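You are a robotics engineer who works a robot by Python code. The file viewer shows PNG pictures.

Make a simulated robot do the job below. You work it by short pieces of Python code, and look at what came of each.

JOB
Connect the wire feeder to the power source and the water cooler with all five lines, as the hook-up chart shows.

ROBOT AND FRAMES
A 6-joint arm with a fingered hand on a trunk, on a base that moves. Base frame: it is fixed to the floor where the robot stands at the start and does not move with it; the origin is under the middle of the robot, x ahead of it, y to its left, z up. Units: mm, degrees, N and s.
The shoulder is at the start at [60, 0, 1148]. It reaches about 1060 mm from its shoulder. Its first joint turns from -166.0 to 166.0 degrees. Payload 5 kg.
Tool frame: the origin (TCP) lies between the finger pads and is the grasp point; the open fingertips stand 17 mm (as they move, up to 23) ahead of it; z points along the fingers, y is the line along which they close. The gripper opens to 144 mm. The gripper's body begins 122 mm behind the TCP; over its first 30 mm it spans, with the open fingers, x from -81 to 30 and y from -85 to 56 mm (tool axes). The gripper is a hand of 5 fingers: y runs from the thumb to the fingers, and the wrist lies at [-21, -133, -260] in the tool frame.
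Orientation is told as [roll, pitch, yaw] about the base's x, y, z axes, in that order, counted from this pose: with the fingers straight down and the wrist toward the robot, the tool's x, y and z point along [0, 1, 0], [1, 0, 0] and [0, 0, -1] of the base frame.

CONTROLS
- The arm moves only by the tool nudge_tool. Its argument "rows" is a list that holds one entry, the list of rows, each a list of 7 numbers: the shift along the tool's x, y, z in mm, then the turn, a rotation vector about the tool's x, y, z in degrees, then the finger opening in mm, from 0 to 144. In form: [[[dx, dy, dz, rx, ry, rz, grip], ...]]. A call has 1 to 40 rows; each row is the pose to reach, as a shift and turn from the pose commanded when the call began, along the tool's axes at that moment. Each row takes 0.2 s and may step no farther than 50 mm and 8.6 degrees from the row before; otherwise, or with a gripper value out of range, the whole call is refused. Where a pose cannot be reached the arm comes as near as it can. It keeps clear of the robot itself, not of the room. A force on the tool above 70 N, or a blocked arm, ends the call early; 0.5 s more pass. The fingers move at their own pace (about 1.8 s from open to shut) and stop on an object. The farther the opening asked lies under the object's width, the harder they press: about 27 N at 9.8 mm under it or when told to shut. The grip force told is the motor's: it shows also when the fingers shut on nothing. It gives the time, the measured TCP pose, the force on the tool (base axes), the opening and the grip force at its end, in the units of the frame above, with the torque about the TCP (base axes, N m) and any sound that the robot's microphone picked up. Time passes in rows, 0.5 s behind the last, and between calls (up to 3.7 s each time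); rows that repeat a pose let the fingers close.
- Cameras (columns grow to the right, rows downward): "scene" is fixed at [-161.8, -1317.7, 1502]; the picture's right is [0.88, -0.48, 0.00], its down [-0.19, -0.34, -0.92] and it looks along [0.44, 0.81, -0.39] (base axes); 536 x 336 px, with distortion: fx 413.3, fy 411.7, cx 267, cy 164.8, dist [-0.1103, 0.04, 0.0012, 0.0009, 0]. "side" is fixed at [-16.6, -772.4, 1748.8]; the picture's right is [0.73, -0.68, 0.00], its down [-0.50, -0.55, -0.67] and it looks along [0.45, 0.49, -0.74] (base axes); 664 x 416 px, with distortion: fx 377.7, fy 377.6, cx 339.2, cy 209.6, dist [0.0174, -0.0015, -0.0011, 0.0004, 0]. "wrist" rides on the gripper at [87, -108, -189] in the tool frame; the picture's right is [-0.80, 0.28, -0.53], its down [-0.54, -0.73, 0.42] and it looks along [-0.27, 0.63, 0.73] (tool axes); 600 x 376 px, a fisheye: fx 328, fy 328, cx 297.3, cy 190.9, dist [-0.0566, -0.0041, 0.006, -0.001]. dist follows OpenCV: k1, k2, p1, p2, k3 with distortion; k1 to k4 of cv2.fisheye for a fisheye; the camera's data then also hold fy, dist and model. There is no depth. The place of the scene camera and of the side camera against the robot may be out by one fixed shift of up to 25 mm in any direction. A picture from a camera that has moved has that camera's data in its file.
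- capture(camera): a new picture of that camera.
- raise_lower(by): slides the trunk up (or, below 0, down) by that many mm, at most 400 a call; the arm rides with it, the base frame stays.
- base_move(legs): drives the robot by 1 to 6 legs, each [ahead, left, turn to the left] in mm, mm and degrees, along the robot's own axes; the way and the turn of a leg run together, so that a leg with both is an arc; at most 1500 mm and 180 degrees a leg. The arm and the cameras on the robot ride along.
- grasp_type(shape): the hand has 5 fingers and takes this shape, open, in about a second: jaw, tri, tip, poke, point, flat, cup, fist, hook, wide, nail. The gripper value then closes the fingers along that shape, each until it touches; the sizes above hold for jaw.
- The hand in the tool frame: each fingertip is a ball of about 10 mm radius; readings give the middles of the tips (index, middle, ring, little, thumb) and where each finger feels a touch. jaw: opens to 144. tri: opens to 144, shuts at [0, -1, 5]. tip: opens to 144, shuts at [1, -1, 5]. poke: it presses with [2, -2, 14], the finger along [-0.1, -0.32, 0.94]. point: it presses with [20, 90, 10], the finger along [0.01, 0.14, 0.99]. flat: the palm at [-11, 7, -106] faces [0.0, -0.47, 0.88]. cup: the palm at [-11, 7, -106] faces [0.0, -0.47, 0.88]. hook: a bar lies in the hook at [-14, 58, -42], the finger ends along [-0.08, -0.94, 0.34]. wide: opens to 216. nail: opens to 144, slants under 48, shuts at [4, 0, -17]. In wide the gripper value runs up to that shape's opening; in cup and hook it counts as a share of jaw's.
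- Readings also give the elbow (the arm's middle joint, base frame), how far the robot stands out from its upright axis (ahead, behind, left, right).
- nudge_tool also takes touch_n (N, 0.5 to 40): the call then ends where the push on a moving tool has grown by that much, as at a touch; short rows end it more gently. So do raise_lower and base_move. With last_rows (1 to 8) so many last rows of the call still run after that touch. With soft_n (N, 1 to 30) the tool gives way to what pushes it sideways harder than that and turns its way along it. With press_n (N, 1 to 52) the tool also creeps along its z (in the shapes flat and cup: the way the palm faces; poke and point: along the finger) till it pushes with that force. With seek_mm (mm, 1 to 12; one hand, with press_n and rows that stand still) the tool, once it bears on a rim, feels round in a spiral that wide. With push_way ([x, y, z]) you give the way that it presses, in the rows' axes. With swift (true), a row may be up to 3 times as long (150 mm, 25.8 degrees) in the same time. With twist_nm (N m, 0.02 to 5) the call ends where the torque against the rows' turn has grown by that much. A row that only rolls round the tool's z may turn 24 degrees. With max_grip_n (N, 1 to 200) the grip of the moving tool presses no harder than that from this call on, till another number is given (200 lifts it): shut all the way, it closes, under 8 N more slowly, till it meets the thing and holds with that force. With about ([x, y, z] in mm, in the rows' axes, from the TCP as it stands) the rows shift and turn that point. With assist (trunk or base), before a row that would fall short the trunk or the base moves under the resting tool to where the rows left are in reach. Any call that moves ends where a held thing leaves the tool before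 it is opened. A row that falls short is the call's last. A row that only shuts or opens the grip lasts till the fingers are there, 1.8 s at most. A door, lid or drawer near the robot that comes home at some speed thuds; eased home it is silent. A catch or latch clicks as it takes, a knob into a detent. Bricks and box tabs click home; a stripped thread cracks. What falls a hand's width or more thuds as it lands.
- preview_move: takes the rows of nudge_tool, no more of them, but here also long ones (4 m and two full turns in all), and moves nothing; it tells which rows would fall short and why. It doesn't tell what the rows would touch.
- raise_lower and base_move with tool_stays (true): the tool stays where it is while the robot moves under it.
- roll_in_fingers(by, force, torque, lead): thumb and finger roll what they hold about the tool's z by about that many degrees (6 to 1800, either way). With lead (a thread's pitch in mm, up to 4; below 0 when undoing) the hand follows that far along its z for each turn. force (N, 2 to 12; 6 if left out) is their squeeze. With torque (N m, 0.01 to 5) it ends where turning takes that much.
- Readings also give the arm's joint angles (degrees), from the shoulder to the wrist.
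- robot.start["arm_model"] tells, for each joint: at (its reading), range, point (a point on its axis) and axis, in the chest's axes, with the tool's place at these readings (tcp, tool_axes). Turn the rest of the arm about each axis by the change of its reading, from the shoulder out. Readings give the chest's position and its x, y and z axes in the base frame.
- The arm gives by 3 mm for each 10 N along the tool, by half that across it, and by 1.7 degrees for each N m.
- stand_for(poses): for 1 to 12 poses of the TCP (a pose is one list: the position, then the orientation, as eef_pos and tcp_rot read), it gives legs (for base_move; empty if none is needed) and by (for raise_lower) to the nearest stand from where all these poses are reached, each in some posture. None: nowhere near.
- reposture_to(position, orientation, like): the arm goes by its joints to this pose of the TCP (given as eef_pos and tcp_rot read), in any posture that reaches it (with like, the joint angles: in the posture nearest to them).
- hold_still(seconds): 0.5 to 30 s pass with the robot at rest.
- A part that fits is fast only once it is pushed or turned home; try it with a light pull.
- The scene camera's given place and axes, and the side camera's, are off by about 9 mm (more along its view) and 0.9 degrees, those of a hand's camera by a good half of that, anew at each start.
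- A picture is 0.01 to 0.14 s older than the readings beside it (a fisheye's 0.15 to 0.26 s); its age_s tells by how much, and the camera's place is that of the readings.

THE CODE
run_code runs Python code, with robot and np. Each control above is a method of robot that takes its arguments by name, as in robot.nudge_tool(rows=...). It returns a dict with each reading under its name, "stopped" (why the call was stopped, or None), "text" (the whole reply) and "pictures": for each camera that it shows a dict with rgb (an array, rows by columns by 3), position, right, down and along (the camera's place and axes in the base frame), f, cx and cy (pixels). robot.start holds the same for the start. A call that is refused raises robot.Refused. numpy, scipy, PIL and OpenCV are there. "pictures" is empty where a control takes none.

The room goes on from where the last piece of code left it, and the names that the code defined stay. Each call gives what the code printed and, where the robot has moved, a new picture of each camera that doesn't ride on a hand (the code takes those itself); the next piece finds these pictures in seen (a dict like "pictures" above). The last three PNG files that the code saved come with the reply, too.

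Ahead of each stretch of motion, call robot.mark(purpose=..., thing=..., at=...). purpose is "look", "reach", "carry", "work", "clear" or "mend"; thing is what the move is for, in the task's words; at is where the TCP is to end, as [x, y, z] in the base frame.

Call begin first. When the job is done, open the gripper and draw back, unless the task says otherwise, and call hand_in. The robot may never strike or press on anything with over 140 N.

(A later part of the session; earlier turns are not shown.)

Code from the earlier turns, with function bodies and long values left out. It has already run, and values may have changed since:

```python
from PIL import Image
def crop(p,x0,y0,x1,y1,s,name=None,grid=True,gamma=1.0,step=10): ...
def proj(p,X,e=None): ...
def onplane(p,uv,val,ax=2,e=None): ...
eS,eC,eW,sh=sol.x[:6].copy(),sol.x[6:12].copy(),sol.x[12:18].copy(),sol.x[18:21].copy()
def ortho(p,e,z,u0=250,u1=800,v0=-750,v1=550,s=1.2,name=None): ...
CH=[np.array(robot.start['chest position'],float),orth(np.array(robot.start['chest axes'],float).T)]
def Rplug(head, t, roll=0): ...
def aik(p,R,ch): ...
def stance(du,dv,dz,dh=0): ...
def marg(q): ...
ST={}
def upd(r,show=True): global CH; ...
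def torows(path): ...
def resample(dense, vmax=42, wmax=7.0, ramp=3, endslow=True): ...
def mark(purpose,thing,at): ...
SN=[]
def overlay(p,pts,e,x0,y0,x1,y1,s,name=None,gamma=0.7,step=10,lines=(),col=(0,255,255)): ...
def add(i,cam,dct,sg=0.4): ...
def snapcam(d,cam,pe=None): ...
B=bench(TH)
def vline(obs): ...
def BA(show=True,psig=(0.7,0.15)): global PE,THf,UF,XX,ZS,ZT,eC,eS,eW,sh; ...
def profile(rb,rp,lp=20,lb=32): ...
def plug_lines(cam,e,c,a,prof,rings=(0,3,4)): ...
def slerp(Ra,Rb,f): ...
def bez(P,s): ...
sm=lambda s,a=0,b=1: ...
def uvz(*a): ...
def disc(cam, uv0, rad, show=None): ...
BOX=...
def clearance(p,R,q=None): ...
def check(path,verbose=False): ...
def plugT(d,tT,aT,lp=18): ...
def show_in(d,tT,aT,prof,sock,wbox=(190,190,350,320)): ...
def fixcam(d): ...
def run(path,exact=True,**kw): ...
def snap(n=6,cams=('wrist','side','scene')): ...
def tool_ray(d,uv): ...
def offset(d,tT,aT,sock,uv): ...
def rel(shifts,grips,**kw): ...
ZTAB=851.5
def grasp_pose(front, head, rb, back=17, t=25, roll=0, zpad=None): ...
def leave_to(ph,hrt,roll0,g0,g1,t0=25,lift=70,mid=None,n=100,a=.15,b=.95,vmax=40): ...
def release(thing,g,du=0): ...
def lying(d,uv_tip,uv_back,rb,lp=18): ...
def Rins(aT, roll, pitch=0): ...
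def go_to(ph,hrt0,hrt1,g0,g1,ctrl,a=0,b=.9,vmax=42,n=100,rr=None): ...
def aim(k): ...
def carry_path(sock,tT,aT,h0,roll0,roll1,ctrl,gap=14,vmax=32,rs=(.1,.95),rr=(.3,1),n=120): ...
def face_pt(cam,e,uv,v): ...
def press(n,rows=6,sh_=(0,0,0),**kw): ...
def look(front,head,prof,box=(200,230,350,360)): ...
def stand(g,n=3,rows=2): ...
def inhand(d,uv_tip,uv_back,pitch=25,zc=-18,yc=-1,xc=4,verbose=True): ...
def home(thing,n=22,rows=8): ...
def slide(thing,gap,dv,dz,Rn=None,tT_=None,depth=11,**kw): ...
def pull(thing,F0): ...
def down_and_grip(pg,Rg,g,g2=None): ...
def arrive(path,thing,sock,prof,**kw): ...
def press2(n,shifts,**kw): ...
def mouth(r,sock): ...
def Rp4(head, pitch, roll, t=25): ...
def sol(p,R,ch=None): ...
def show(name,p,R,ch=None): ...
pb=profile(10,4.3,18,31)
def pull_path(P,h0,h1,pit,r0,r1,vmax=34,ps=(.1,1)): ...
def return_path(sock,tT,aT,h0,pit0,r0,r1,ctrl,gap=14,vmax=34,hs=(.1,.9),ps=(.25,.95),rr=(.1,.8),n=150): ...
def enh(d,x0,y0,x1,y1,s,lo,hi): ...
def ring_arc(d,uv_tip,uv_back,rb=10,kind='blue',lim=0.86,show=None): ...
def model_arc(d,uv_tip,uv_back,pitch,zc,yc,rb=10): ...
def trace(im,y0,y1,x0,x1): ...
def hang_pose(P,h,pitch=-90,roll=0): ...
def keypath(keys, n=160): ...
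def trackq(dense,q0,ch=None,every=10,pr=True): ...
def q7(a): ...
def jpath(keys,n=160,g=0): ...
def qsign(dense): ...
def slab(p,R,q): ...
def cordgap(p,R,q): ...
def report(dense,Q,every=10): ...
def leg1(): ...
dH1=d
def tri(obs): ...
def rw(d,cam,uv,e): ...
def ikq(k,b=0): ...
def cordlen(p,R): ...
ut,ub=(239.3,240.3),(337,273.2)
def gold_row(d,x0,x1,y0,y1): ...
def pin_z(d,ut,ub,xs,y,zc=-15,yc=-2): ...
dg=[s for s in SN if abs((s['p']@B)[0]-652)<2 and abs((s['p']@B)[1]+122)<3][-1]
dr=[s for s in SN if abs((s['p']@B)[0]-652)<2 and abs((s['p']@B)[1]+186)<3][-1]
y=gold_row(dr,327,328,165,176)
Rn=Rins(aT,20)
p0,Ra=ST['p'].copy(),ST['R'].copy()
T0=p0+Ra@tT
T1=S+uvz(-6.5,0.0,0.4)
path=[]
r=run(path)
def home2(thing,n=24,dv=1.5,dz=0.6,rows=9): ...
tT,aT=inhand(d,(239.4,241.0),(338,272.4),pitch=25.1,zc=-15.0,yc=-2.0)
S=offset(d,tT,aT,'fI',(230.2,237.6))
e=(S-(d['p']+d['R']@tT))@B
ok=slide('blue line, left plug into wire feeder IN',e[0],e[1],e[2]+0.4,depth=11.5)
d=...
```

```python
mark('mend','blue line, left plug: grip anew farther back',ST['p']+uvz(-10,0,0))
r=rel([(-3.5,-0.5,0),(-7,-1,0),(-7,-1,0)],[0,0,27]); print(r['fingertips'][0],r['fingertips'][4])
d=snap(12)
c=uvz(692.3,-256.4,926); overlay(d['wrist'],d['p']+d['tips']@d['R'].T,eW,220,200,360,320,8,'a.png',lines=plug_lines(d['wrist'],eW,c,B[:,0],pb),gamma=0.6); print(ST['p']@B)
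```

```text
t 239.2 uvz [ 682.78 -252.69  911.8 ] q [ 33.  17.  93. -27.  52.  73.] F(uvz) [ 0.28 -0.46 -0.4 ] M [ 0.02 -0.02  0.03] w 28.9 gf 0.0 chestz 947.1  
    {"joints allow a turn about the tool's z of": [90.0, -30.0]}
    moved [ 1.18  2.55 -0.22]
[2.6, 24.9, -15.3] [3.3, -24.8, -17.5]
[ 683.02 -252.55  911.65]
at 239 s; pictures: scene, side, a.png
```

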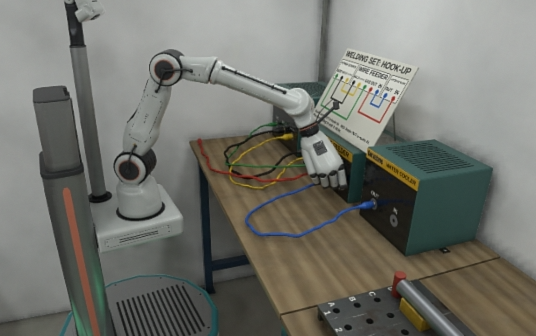

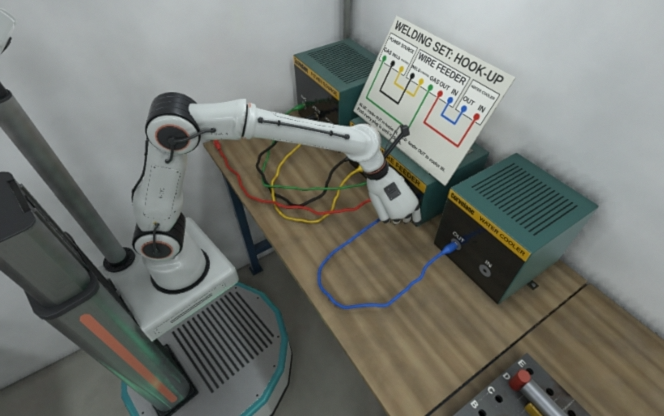

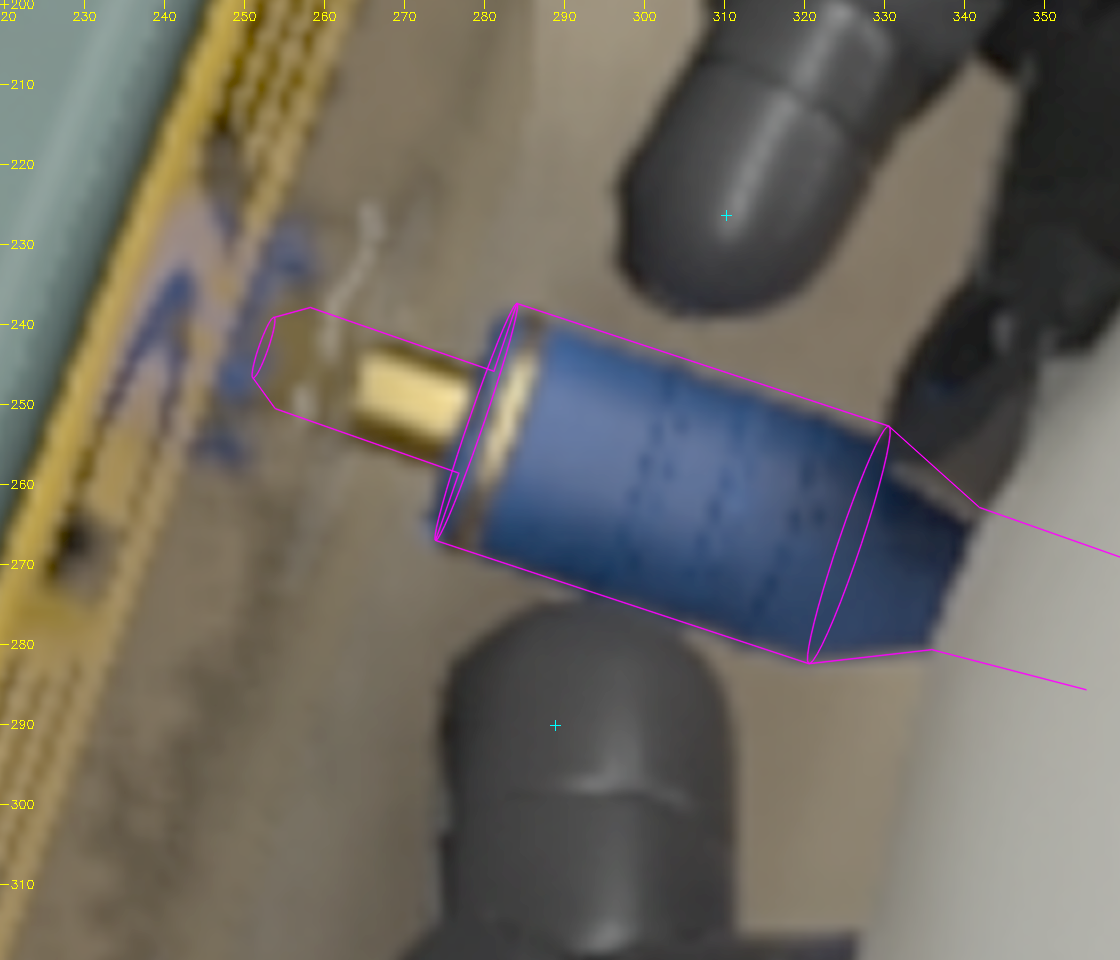

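```python
Rg=Rplug(-5,25,20); pg=uvz(667.3,-256.4,925.3)-Rg@np.array([3.5,-1.5,-17.2])
p0,Ra=ST['p'].copy(),ST['R'].copy(); print(((pg-p0)@B).round(1),{k:int(v) for k,v in clearance(pg+uvz(13,0,0),Rg).items()})
path=[(p0+(pg-p0)*.5,slerp(Ra,Rg,.5),27),(pg,Rg,27)]+[(pg,Rg,0)]*4
mark('mend','blue line, left plug: grip anew farther back',pg)
r=run(path,exact=False,max_grip_n=200); print(r['fingertips'][0],r['fingertips'][4])
d=snap(8); overlay(d['wrist'],d['p']+d['tips']@d['R'].T,eW,220,200,360,320,8,'a.png',lines=plug_lines(d['wrist'],eW,uvz(692.8,-256.4,926),B[:,0],pb),gamma=0.6);
```

```text
[-11.3   0.2  -2.9] {'power': 292, 'feeder': 10, 'cooler': 52, 'wall': 578, 'fixture': 367, 'chart': 64, 'table': 57}
t 242.1 uvz [ 670.01 -255.16  908.2 ] q [ 32.  15.  96. -30.  53.  80.] F(uvz) [-2.53 -2.54  0.8 ] M [ 0.07  0.05 -0.18] w 10.9 gf 26.9 chestz 947.1  
    {'mean force': [-0.67, -0.07, -0.01], 'touch': [[14.2, 7.5, -8.7], None, None, None, [7.5, -12.2, -11.3]], "joints allow a turn about the tool's z of": [160.0, -30.0]}
    read-aim [-1.75 -2.81 -0.55]
[11.1, 13.9, -16.7] [3.4, -19.2, -18.6]
at 242 s; pictures: scene, side, a.png
```

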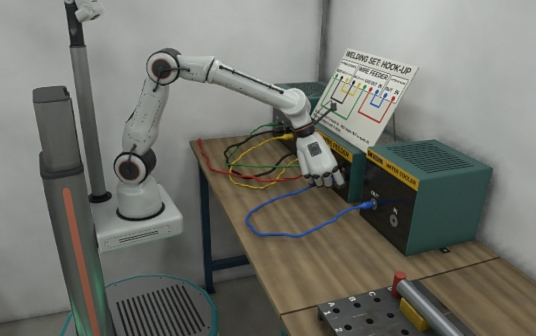

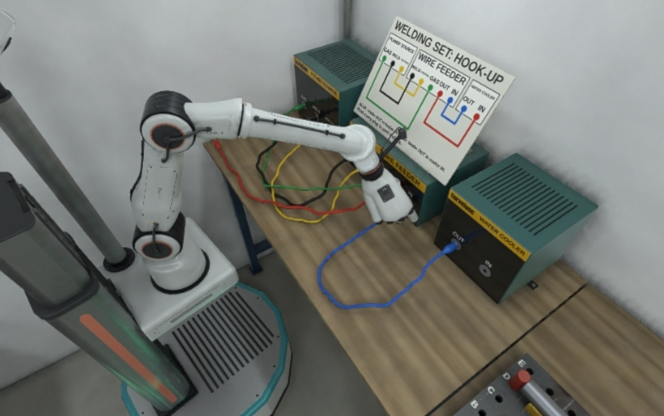

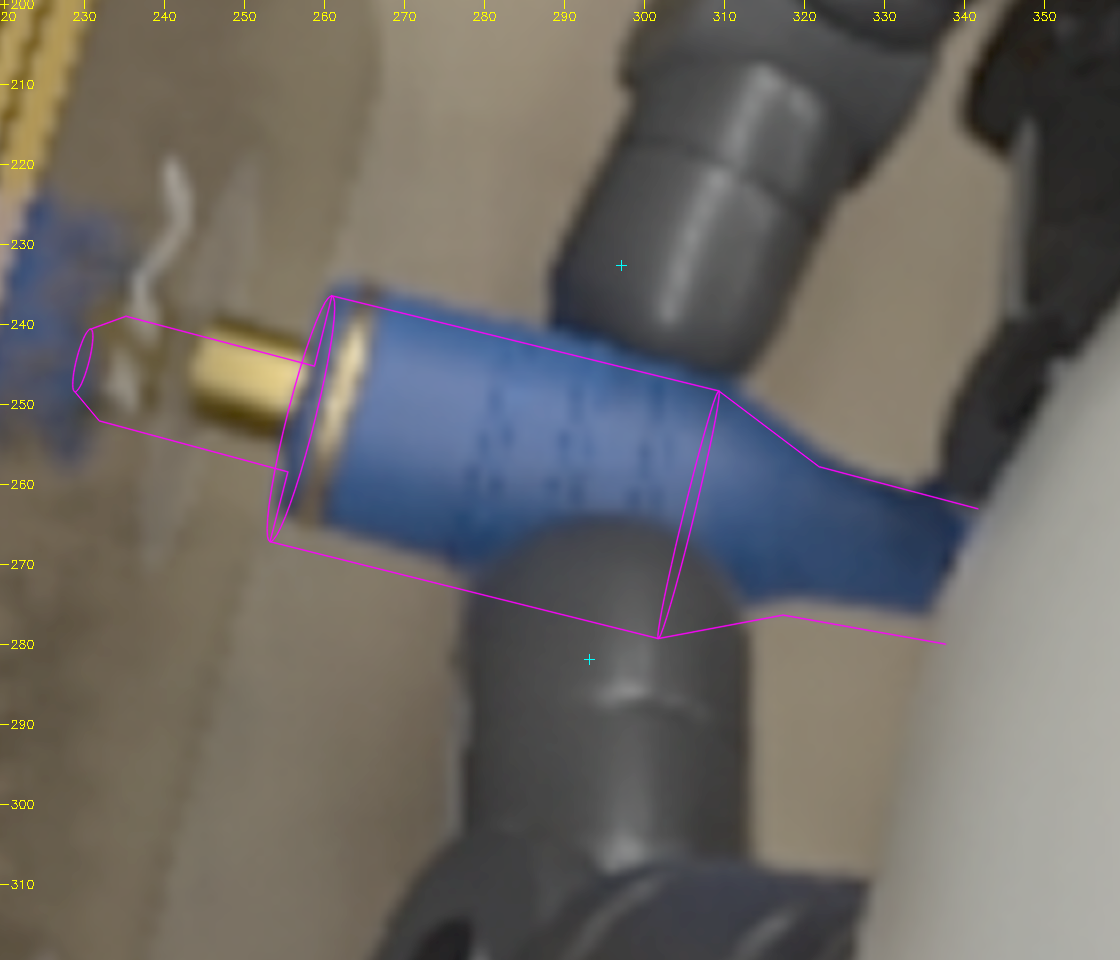

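```python
ST['p'],ST['R']=pg.copy(),Rg.copy()   # rows count from the commanded pose
Rg2=Rplug(3,25,20); pg2=uvz(668.5,-255.8,925.6)-Rg2@np.array([3.5,-1.0,-15.7]); print(((pg2-pg)@B).round(1))
path=[(pg,Rg,25),((pg+pg2)/2,slerp(Rg,Rg2,.5),25),(pg2,Rg2,25),(pg2,Rg2,25)]+[(pg2,Rg2,0)]*3
mark('mend','blue line, left plug: grip anew, square',pg2)
r=run(path,exact=False,max_grip_n=200); print(r['fingertips'][0],r['fingertips'][4])
d=snap(8); overlay(d['wrist'],d['p']+d['tips']@d['R'].T,eW,220,200,360,320,8,'a.png',lines=plug_lines(d['wrist'],eW,uvz(692.8,-256.4,926),B[:,0],pb),gamma=0.6);
```

```text
[-0.   1.2  1.7]
t 245.5 uvz [ 670.33 -253.39  910.1 ] q [ 34.  15.  96. -24.  50.  68.] F(uvz) [-3.39 -3.49  1.2 ] M [ 0.12  0.07 -0.19] w 10.9 gf 26.7 chestz 947.1  
    {'mean force': [-0.17, -0.73, 0.21], 'touch': [[10.6, 9.2, -9.6], None, None, None, [4.2, -8.9, -12.0]], "joints allow a turn about the tool's z of": [90.0, -30.0]}
    read-aim [-1.39 -2.19 -0.4 ]
[8.1, 15.9, -15.1] [3.8, -17.1, -18.2]
at 246 s; pictures: scene, side, a.png
```

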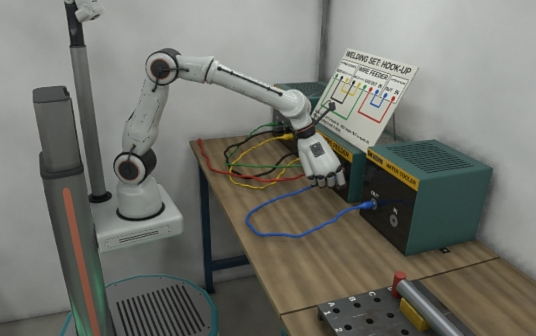

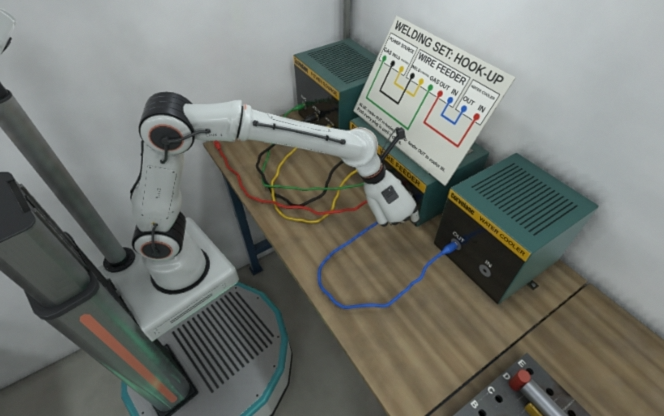

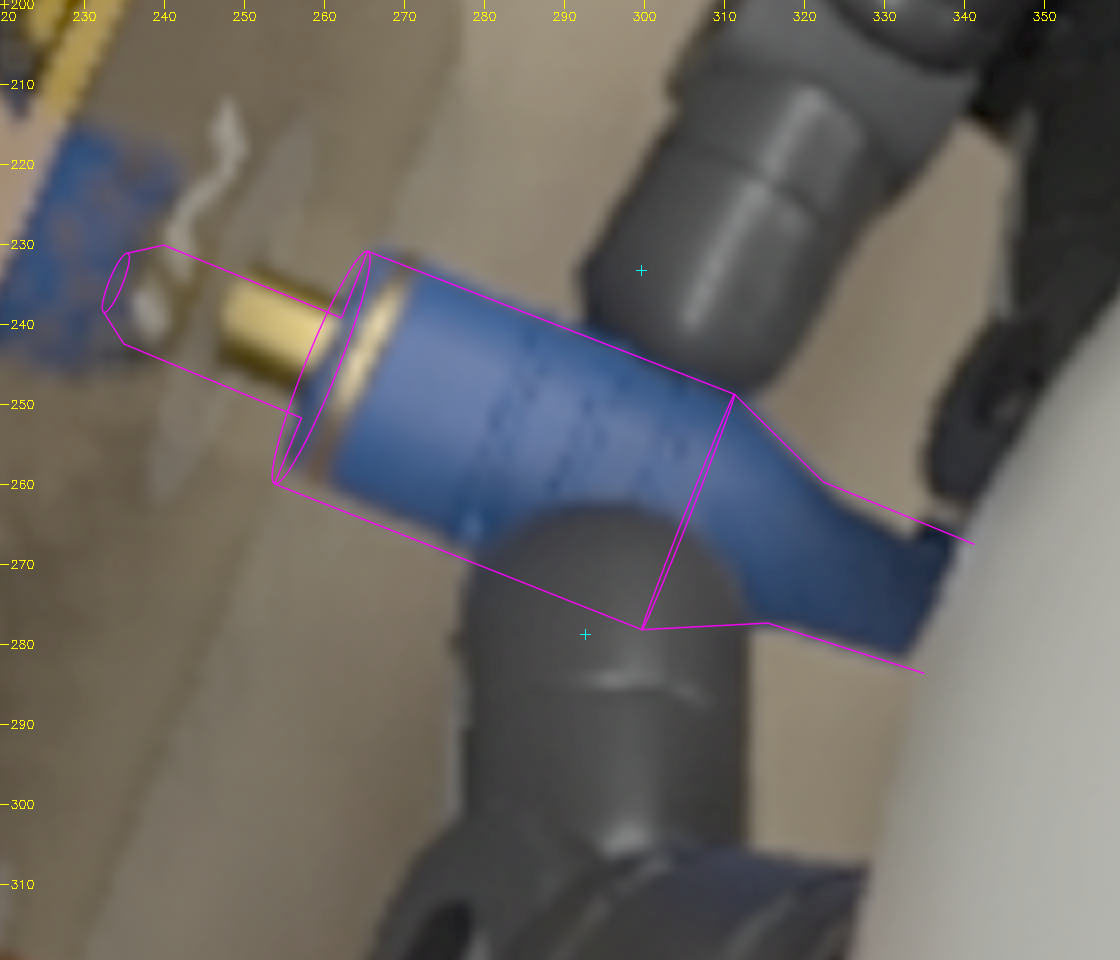

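```python
mark('work','blue line, left plug: press home in wire feeder IN',ST['p']+uvz(11,0.5,1.5))
r=home2('blue line, left plug',n=24,dv=0.3,dz=1.6,rows=10)
```

```text
t 247.8 uvz [ 682.03 -253.01  912.7 ] q [ 33.  17.  93. -24.  52.  68.] F(uvz) [-18.06  -1.71   1.1 ] M [ 0.05 -0.14 -0.16] w 11.8 gf 27.3 chestz 946.8  
    {'mean force': [-16.59, 1.07, 0.42], 'touch': [[1.3, 9.7, -12.3], None, None, None, [-0.9, -9.5, -12.1]], "joints allow a turn about the tool's z of": [80.0, -30.0], 'heard': 'snap'}
    moved [11.59  0.51  2.36] [4.1, 15.1, -15.5] [1.1, -17.0, -19.1]
t 248.6 uvz [ 679.56 -252.19  913.5 ] q [ 34.  16.  94. -24.  51.  67.] F(uvz) [ 5.43 -3.48 -0.8 ] M [ 0.04  0.13 -0.04] w 11.2 gf 26.6 chestz 947.2  
    {'touch': [[4.2, 9.0, -11.9], None, None, None, [1.7, -9.7, -13.2]], "joints allow a turn about the tool's z of": [90.0, -30.0]}
    moved [-2.3   0.78  0.87]
at 249 s; pictures: scene, side, a.png
```

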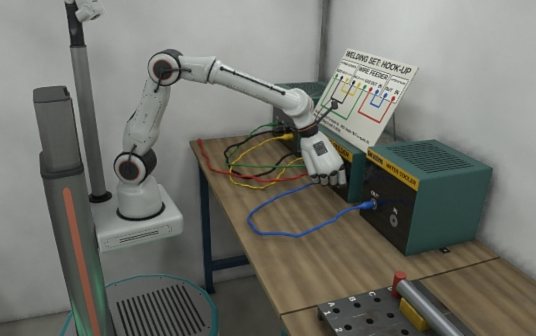

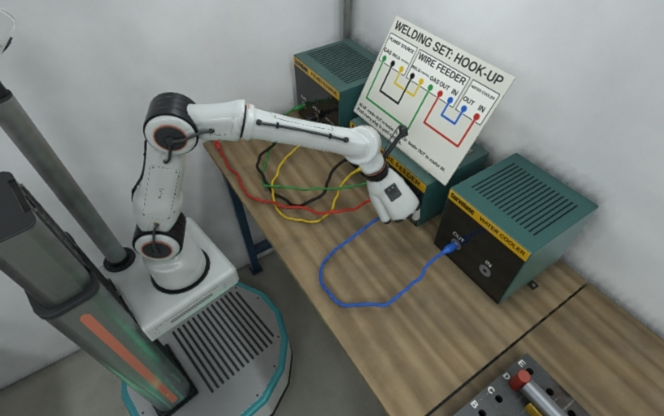

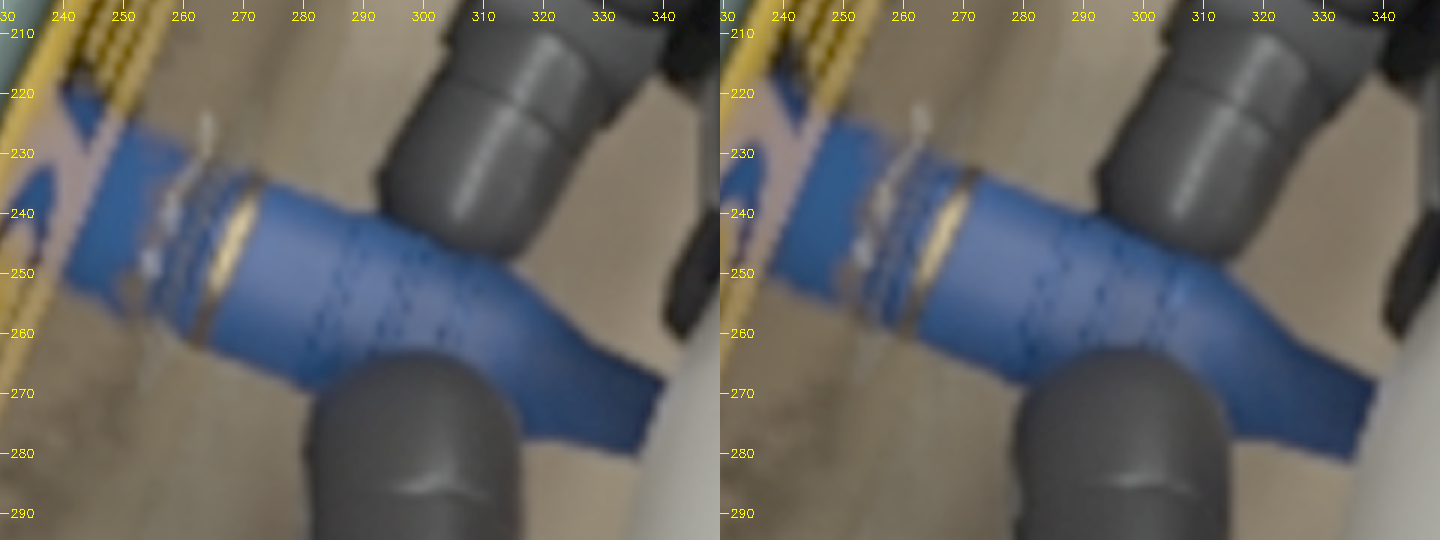

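```python
d=snap(16)
a=crop(dH1['scene'],170,120,330,320,5,gamma=0.5); b=crop(dH1['side'],180,100,340,300,5,gamma=0.6)
Image.fromarray(np.hstack([a,b])).save('a.png')
a=ortho(dH1['side'],eS,861,u0=290,u1=450,v0=280,v1=480,s=4); b=ortho(dH1['scene'],eC,861,u0=290,u1=450,v0=280,v1=480,s=4)
Image.fromarray(np.hstack([a,b])).save('b.png')
crop(d['side'],190,115,260,185,10,'c.png',gamma=0.6);
```

```text
at 249 s; pictures: a.png, b.png, c.png
```

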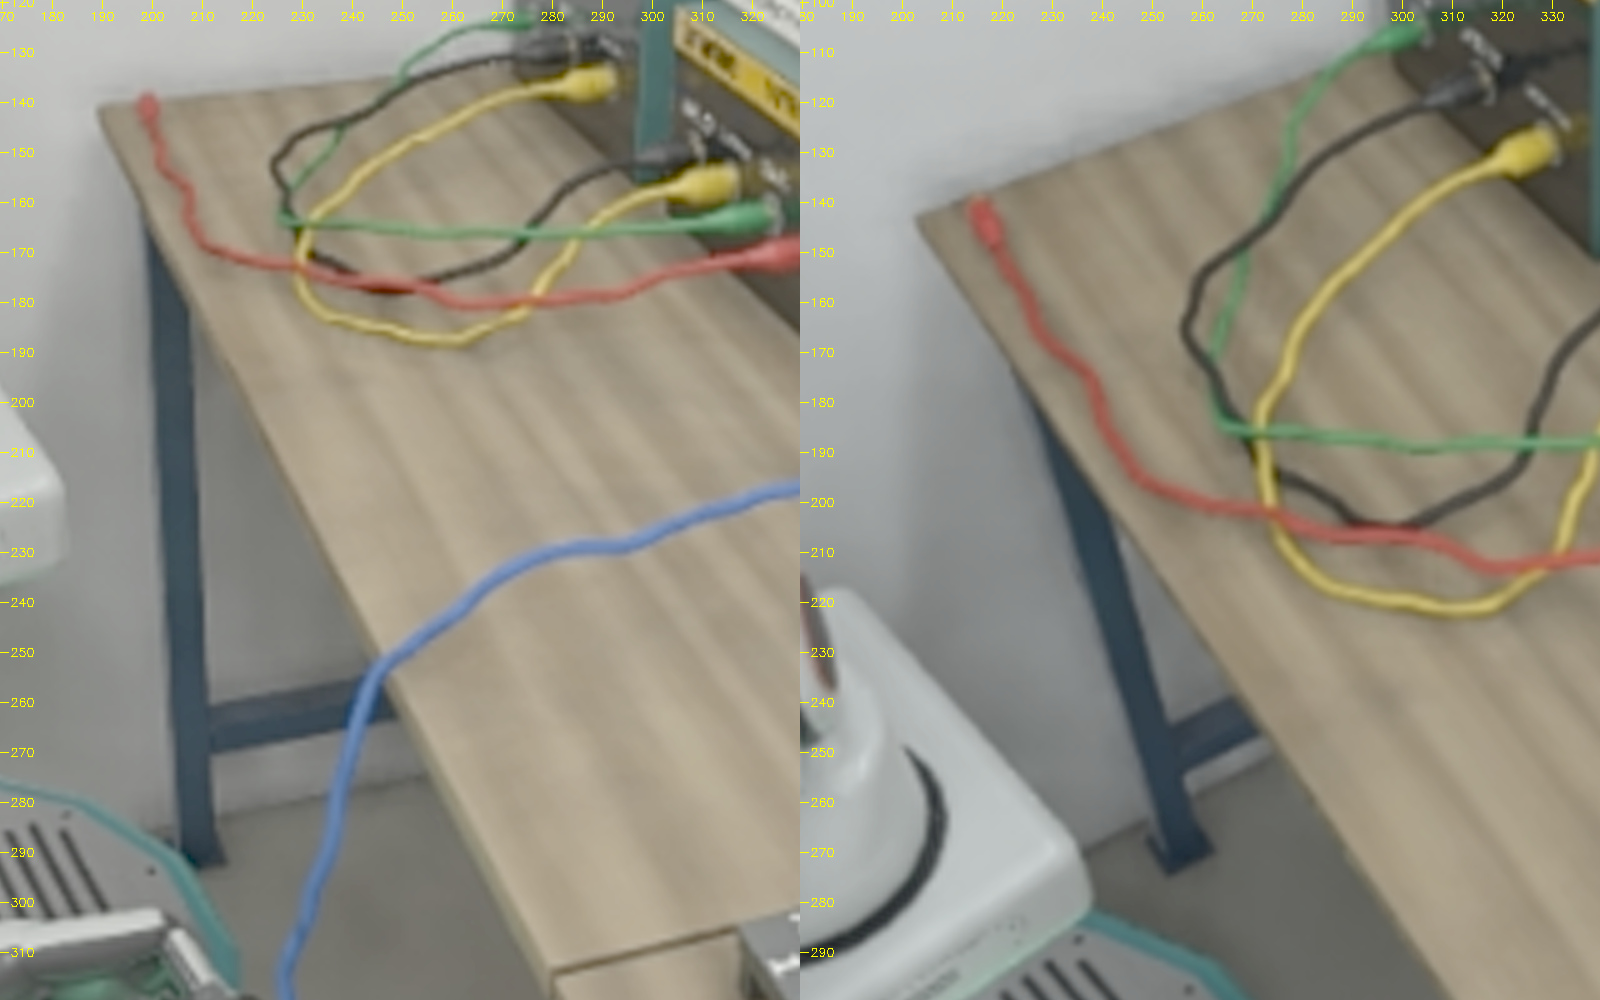

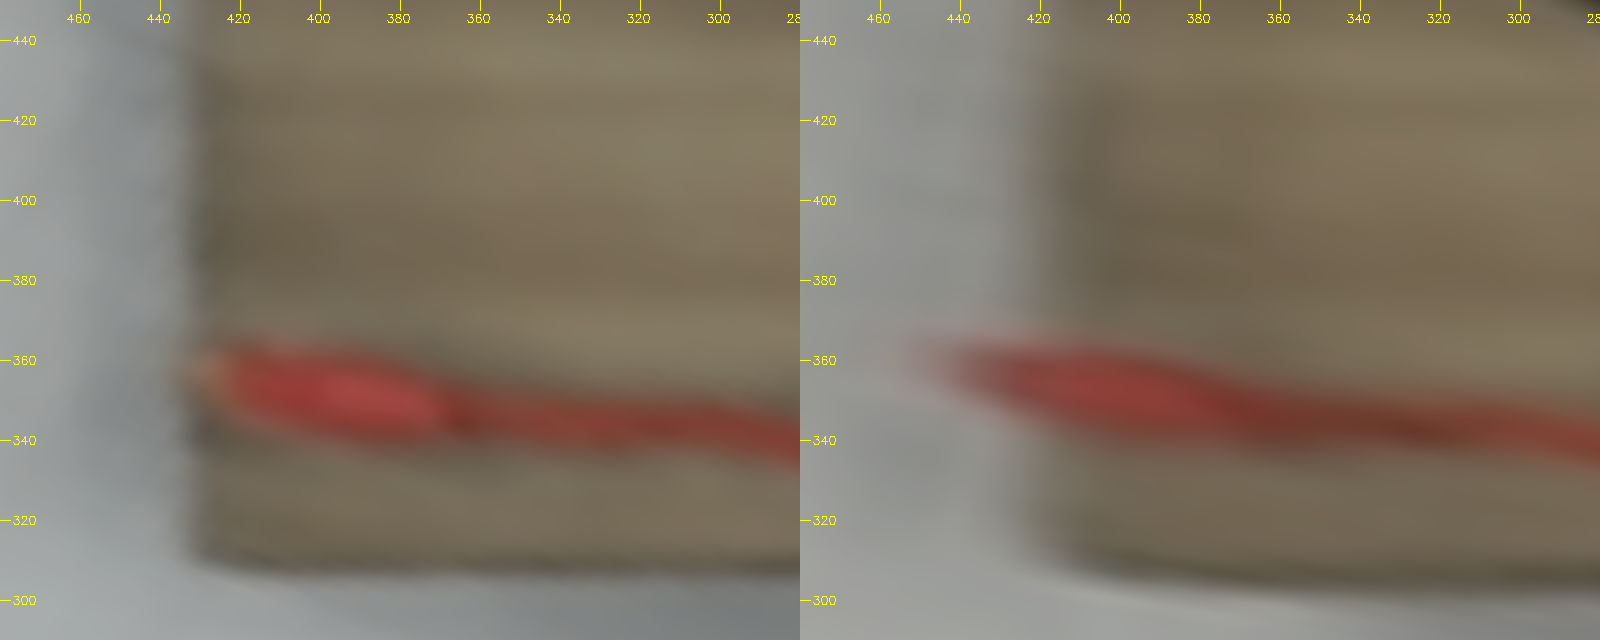

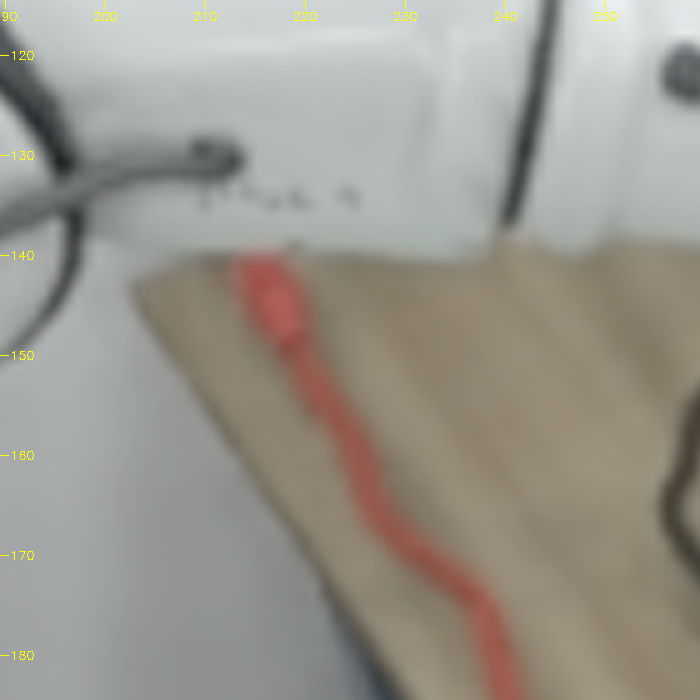

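```python
print(onplane(d['scene'],[(216,282.3),(230,279.7),(250,276)],0,e=eC)@B, onplane(d['side'],[(238,268.5),(262,257),(272,252)],0,e=eS)@B)
fR,hR=np.array([356.,415.]),82
for t_ in(25,28):
    for roll in(0,4,8):
        p,R=grasp_pose(fR,hR,10,back=23,t=t_,roll=roll,zpad=ZTAB+10.5); show('t%d r%d'%(t_,roll),p,R); print('     camera',((p+R@np.array([87,-108,-189]))@B).round())
pg,Rg=grasp_pose(fR,hR,10,back=23,t=27,roll=3,zpad=ZTAB+10.5); ph=pg+uvz(0,-8,50)
def leg3():
    p0,Ra=ST['p'].copy(),ST['R'].copy(); up=-Rplug(0,0,20)[:,2]
    k0=aik(p0,Ra,CH)[0]; k1=aik(p0+up*30+uvz(-5,0,0),Ra,CH)[0]; k2=aik(p0+up*70+uvz(-32,25,8),Ra,CH)[0]
    ks=[ikq((625,-60,1035,3,0,18)),ikq((585,170,1040,25,0,15)),ikq((440,350,1000,62,0,8))]
    dense,Q=jpath([k0,k1,k2]+ks+[aik(ph+[0,0,22],Rg,CH)[0],aik(ph,Rg,CH)[0]],240)
    dense=[(p,R,29+5*sm(s,.3,.8)) for (p,R,g),s in zip(dense,np.linspace(0,1,240))]
    return dense,Q,resample(dense,vmax=44,wmax=7.5)
dense,Q,path=leg3(); report(dense,Q,12); print(len(path)); print(robot.preview_move(rows=[torows(path+[(pg,Rg,34)])])['text'])
```

```text
[[415.29 468.07  -0.  ]
 [494.81 466.51   0.  ]
 [610.75 463.73   0.  ]] [[281.86 466.84   0.  ]
 [422.94 462.77   0.  ]
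 [484.51 462.29   0.  ]]
t25 r0 [354. 397. 846.] [-54. -11. 140. -72.  36. 121.] marg 7 {'wall': 3, 'table': 2}
     camera [ 247.  411. 1054.]
t25 r4 [353. 398. 846.] [-51. -11. 139. -62.  34. 112.] marg 8 {'wall': 5, 'table': 1}
     camera [ 261.  410. 1061.]
t25 r8 [352. 398. 846.] [-49. -11. 138. -51.  32. 102.] marg 9 {'wall': 7, 'table': 0}
     camera [ 275.  408. 1067.]
t28 r0 [354. 398. 846.] [-53. -12. 142. -77.  33. 128.] marg 5 {'wall': 13, 'table': 2}
     camera [ 246.  402. 1054.]
t28 r4 [353. 398. 846.] [-51. -12. 141. -66.  30. 118.] marg 6 {'wall': 15, 'table': 1}
     camera [ 259.  400. 1061.]
t28 r8 [352. 399. 846.] [-48. -12. 140. -53.  28. 107.] marg 7 {'wall': 17, 'table': 0}
     camera [ 273.  398. 1067.]
[ 680. -252.  912.] [ 34.  16.  94. -24.  51.  67.] nose h    3 p   -0 fing [ 0.4  0.3 -0.9] slab 58 cord 104 {'feeder': 17, 'cooler': 46}
[ 671. -260.  945.] [ 35.  14.  92. -24.  56.  63.] nose h    3 p   -0 fing [ 0.4  0.3 -0.9] slab 92 cord 112 {'feeder': 26, 'cooler': 47}
[ 646. -250.  988.] [ 35.   9.  93. -25.  61.  61.] nose h    3 p   -0 fing [ 0.4  0.3 -0.9] slab 134 cord 145 {'feeder': 50}
[ 634. -234. 1003.] [ 34.   6.  94. -27.  64.  63.] nose h    2 p   -0 fing [ 0.4  0.3 -0.9] slab 150 cord 169 {}
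[ 630. -202. 1012.] [ 30.   3.  96. -30.  66.  68.] nose h    0 p   -0 fing [ 0.4  0.3 -0.9] slab 158 cord 201 {}
[ 630. -162. 1015.] [ 25.   1.  98. -34.  68.  74.] nose h   -0 p   -0 fing [ 0.4  0.3 -0.9] slab 162 cord 237 {}
[ 631. -116. 1017.] [ 19.  -1. 100. -37.  69.  80.] nose h    0 p   -0 fing [ 0.4  0.3 -0.9] slab 164 cord 279 {}
[ 631.  -68. 1019.] [ 13.  -2. 101. -40.  70.  84.] nose h    2 p   -0 fing [ 0.4  0.3 -0.9] slab 166 cord 323 {}
[ 628.  -15. 1021.] [  7.  -3. 102. -42.  71.  86.] nose h    6 p    0 fing [ 0.4  0.3 -0.9] slab 169 cord 367 {}
[ 622.   52. 1023.] [ -1.  -4. 103. -44.  72.  88.] nose h   12 p    0 fing [ 0.4  0.3 -0.9] slab 171 cord 423 {}
[ 608.  121. 1024.] [ -9.  -5. 103. -46.  73.  89.] nose h   19 p    0 fing [ 0.3  0.4 -0.9] slab 173 cord 482 {}
[ 585.  182. 1024.] [-16.  -6. 105. -47.  73.  89.] nose h   26 p   -0 fing [ 0.3  0.4 -0.9] slab 173 cord 535 {}
[ 555.  237. 1020.] [-23.  -7. 107. -47.  72.  89.] nose h   34 p   -0 fing [ 0.2  0.4 -0.9] slab 170 cord 583 {}
[ 519.  286. 1012.] [-30.  -9. 110. -48.  69.  89.] nose h   43 p    0 fing [ 0.2  0.4 -0.9] slab 162 cord 626 {}
[ 481.  326. 1000.] [-36. -11. 114. -48.  65.  89.] nose h   52 p    0 fing [ 0.1  0.4 -0.9] slab 151 cord 662 {'wall': 48}
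[447. 352. 987.] [-41. -13. 118. -49.  60.  88.] nose h   61 p    0 fing [ 0.1  0.4 -0.9] slab 138 cord 677 {'wall': 26}
[419. 368. 972.] [-44. -15. 123. -49.  56.  89.] nose h   67 p    0 fing [ 0.1  0.4 -0.9] slab 124 cord 673 {'wall': 16}
[390. 380. 954.] [-47. -17. 128. -50.  51.  91.] nose h   74 p    1 fing [ 0.   0.4 -0.9] slab 106 cord 666 {'wall': 12}
[366. 388. 935.] [-50. -19. 133. -51.  45.  93.] nose h   79 p    1 fing [ 0.   0.4 -0.9] slab 88 cord 658 {'wall': 14}
[354. 390. 917.] [-51. -20. 136. -53.  40.  97.] nose h   82 p    2 fing [ 0.   0.5 -0.9] slab 71 cord 652 {'wall': 19}
[354. 390. 896.] [-51. -18. 138. -56.  38. 102.] nose h   82 p    2 fing [ 0.   0.5 -0.9] slab 49 cord 652 {'wall': 19}
24
every row is in reach
fingertips at the last pose, as now bent (base frame): [[423.0, 329.0, 860.0], [395.0, 290.0, 914.0], [384.0, 267.0, 912.0], [377.0, 251.0, 911.0], [392.0, 336.0, 863.0]]
at 249 s; pictures: scene, side
```

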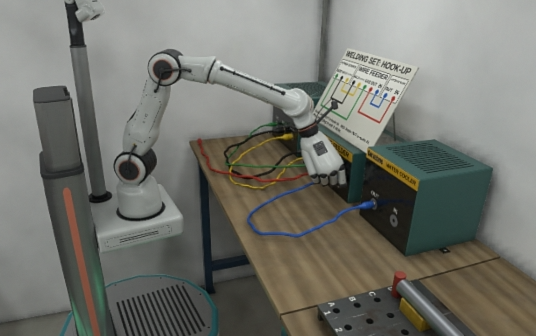

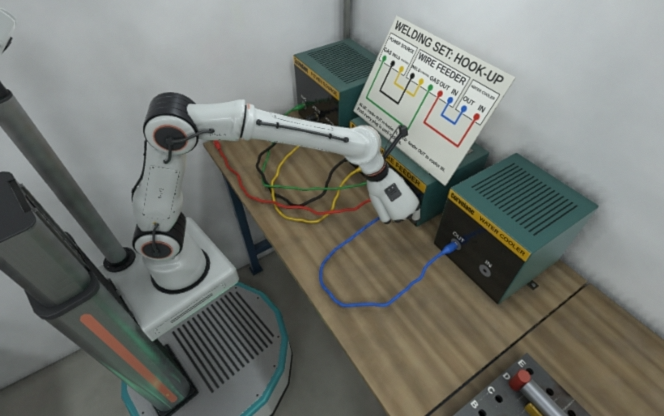

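```python
BOX['wall']=([-2000,455,0],[2000,900,3000])
pg,Rg=grasp_pose(fR,hR,10,back=23,t=25,roll=2.5,zpad=ZTAB+10.5); ph=pg+uvz(0,-8,50)
def leg3():
    p0,Ra=ST['p'].copy(),ST['R'].copy(); up=-Rplug(0,0,20)[:,2]
    k0=aik(p0,Ra,CH)[0]; k1=aik(p0+up*30+uvz(-5,0,0),Ra,CH)[0]; k2=aik(p0+up*70+uvz(-32,25,8),Ra,CH)[0]
    ks=[ikq((620,-60,1035,4,0,18)),ikq((570,160,1040,27,0,14)),ikq((435,335,1000,64,0,7))]
    dense,Q=jpath([k0,k1,k2]+ks+[aik(ph+[0,0,22],Rg,CH)[0],aik(ph,Rg,CH)[0]],240)
    dense=[(p,R,29+5*sm(s,.3,.8)) for (p,R,g),s in zip(dense,np.linspace(0,1,240))]
    return dense,Q,resample(dense,vmax=44,wmax=7.5)
dense,Q,path=leg3(); check(path); t=robot.preview_move(rows=[torows(path+[(pg,Rg,34)])])['text']; assert t.startswith('every'),t
r=release('blue line, left plug',29)
dense,Q,path=leg3()
mark('reach','red line, left plug',pg)
r=run(path,exact=False)
d=look(fR,hR,pb,box=(200,200,350,350))
```

```text
rows 24 ik err 0.0 margin 10 maxstep 6 end q [-52. -17. 137. -57.  40. 100.] {'feeder': 17, 'cooler': 43, 'wall': 26, 'chart': 66, 'table': 52}
t 250.9 uvz [ 679.71 -252.47  913.4 ] q [ 34.  16.  94. -24.  51.  67.] F(uvz) [ 0.82 -0.68  0.5 ] M [-0.02  0.03  0.  ] w 29.9 gf 0.1 chestz 946.8  
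    {'mean force': [0.15, -0.45, 0.3], "joints allow a turn about the tool's z of": [90.0, -30.0]}
    moved [ 0.21 -0.46  1.03]
t 256.9 uvz [349.66 389.92 894.8 ] q [-52. -17. 137. -57.  40. 100.] F(uvz) [ 0.46 -0.33 -0.6 ] M [ 0.05 -0.01  0.  ] w 32.1 gf 0.1 chestz 947.0  
    {"joints allow a turn about the tool's z of": [180.0, -30.0]}
    read-aim [-4.06  0.31 -0.95]
at 257 s; pictures: scene, side, b.png, a.png
```

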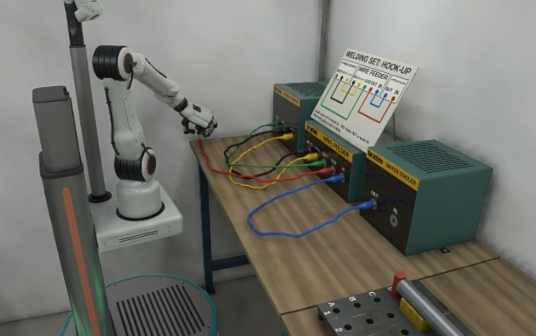

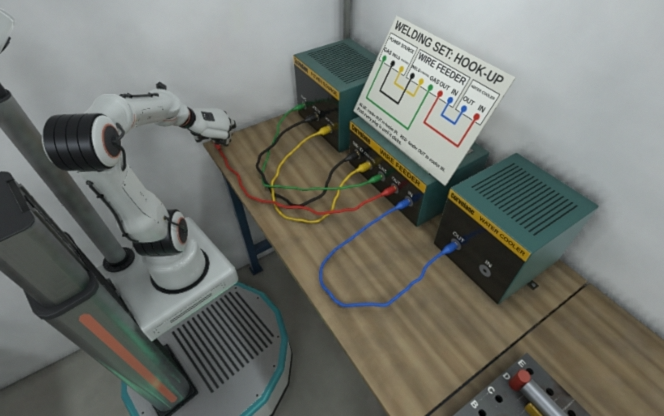

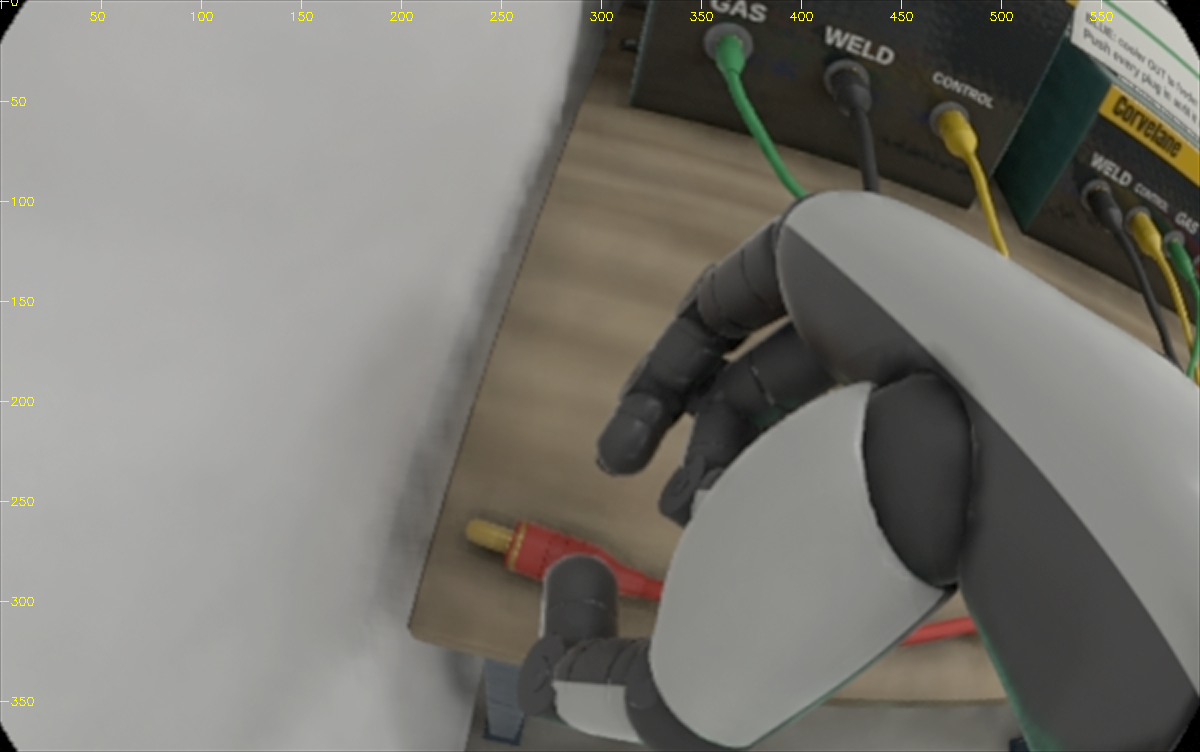

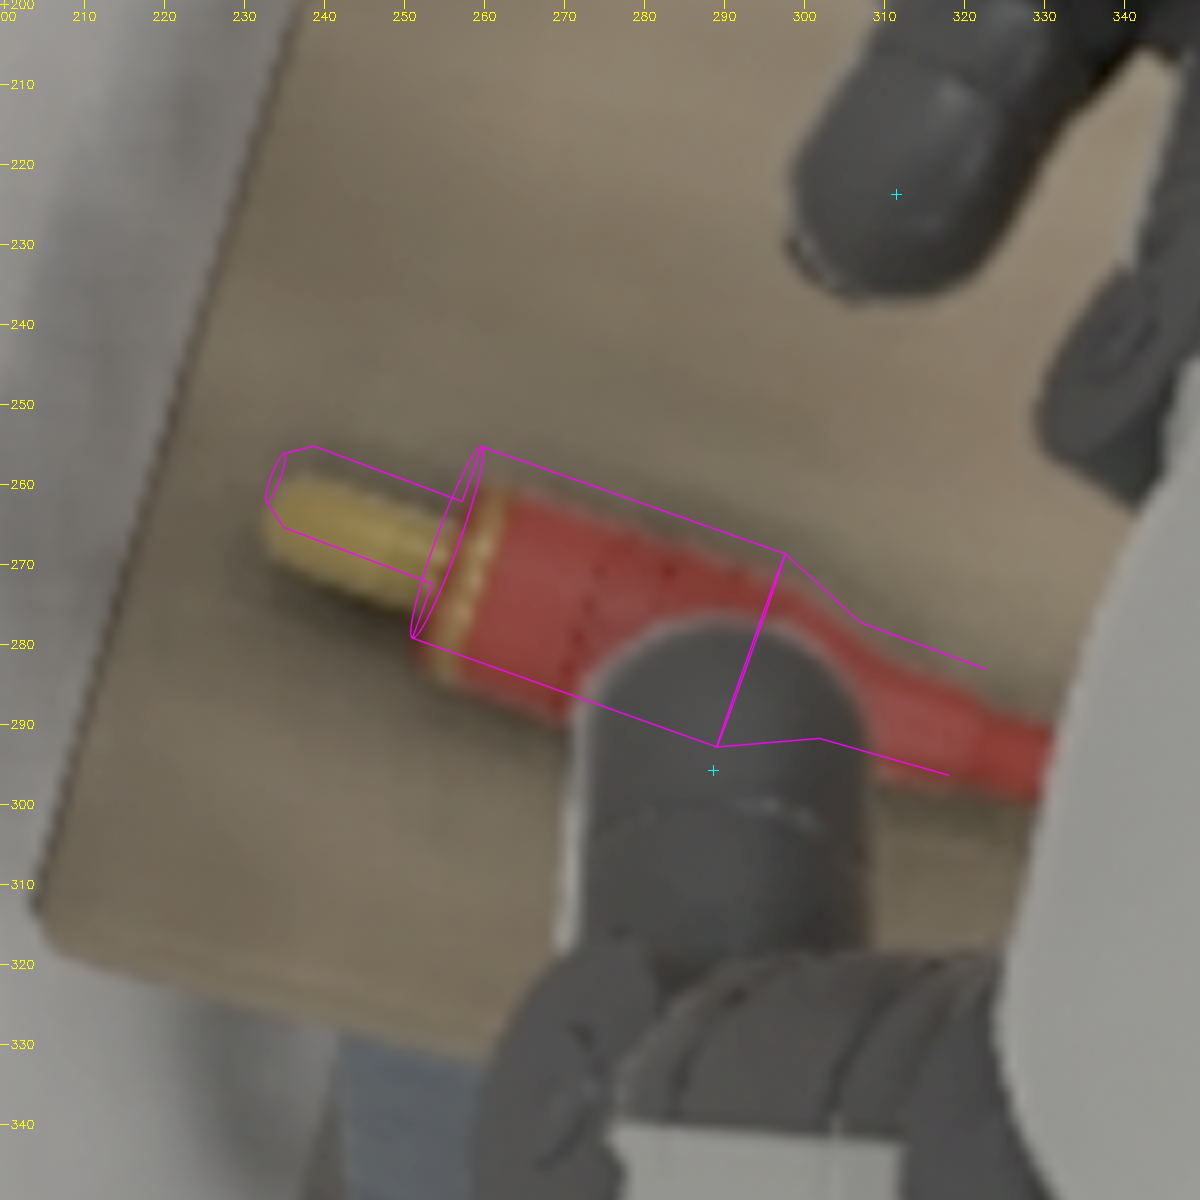

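```python
d=snap(12)
fR,hR=lying(d,(232.5,263.8),(320,292.6),10); h=np.radians(hR)
a=overlay(d['wrist'],[],eW,222,245,335,310,10,lines=plug_lines(d['wrist'],eW,uvz(fR[0],fR[1],ZTAB+10),uvz(np.cos(h),np.sin(h),0),pb),gamma=0.6)
Image.fromarray(np.vstack([crop(d['wrist'],222,245,335,310,10,gamma=0.6),a])).save('a.png')
crop(d['wrist'],330,0,600,160,5,'b.png',gamma=0.6,step=50)
pg,Rg=grasp_pose(fR,hR,10,back=23,roll=2.5,zpad=ZTAB+10.5); show('g',pg,Rg); print(ST['p']@B)
```

```text
front [352.35 415.18 861.5 ] head 83.4
g [350. 398. 846.] [-51. -12. 140. -65.  33. 114.] marg 7 {'wall': 21, 'table': 2}
[349.71 390.21 894.69]
at 257 s; pictures: a.png, b.png
```

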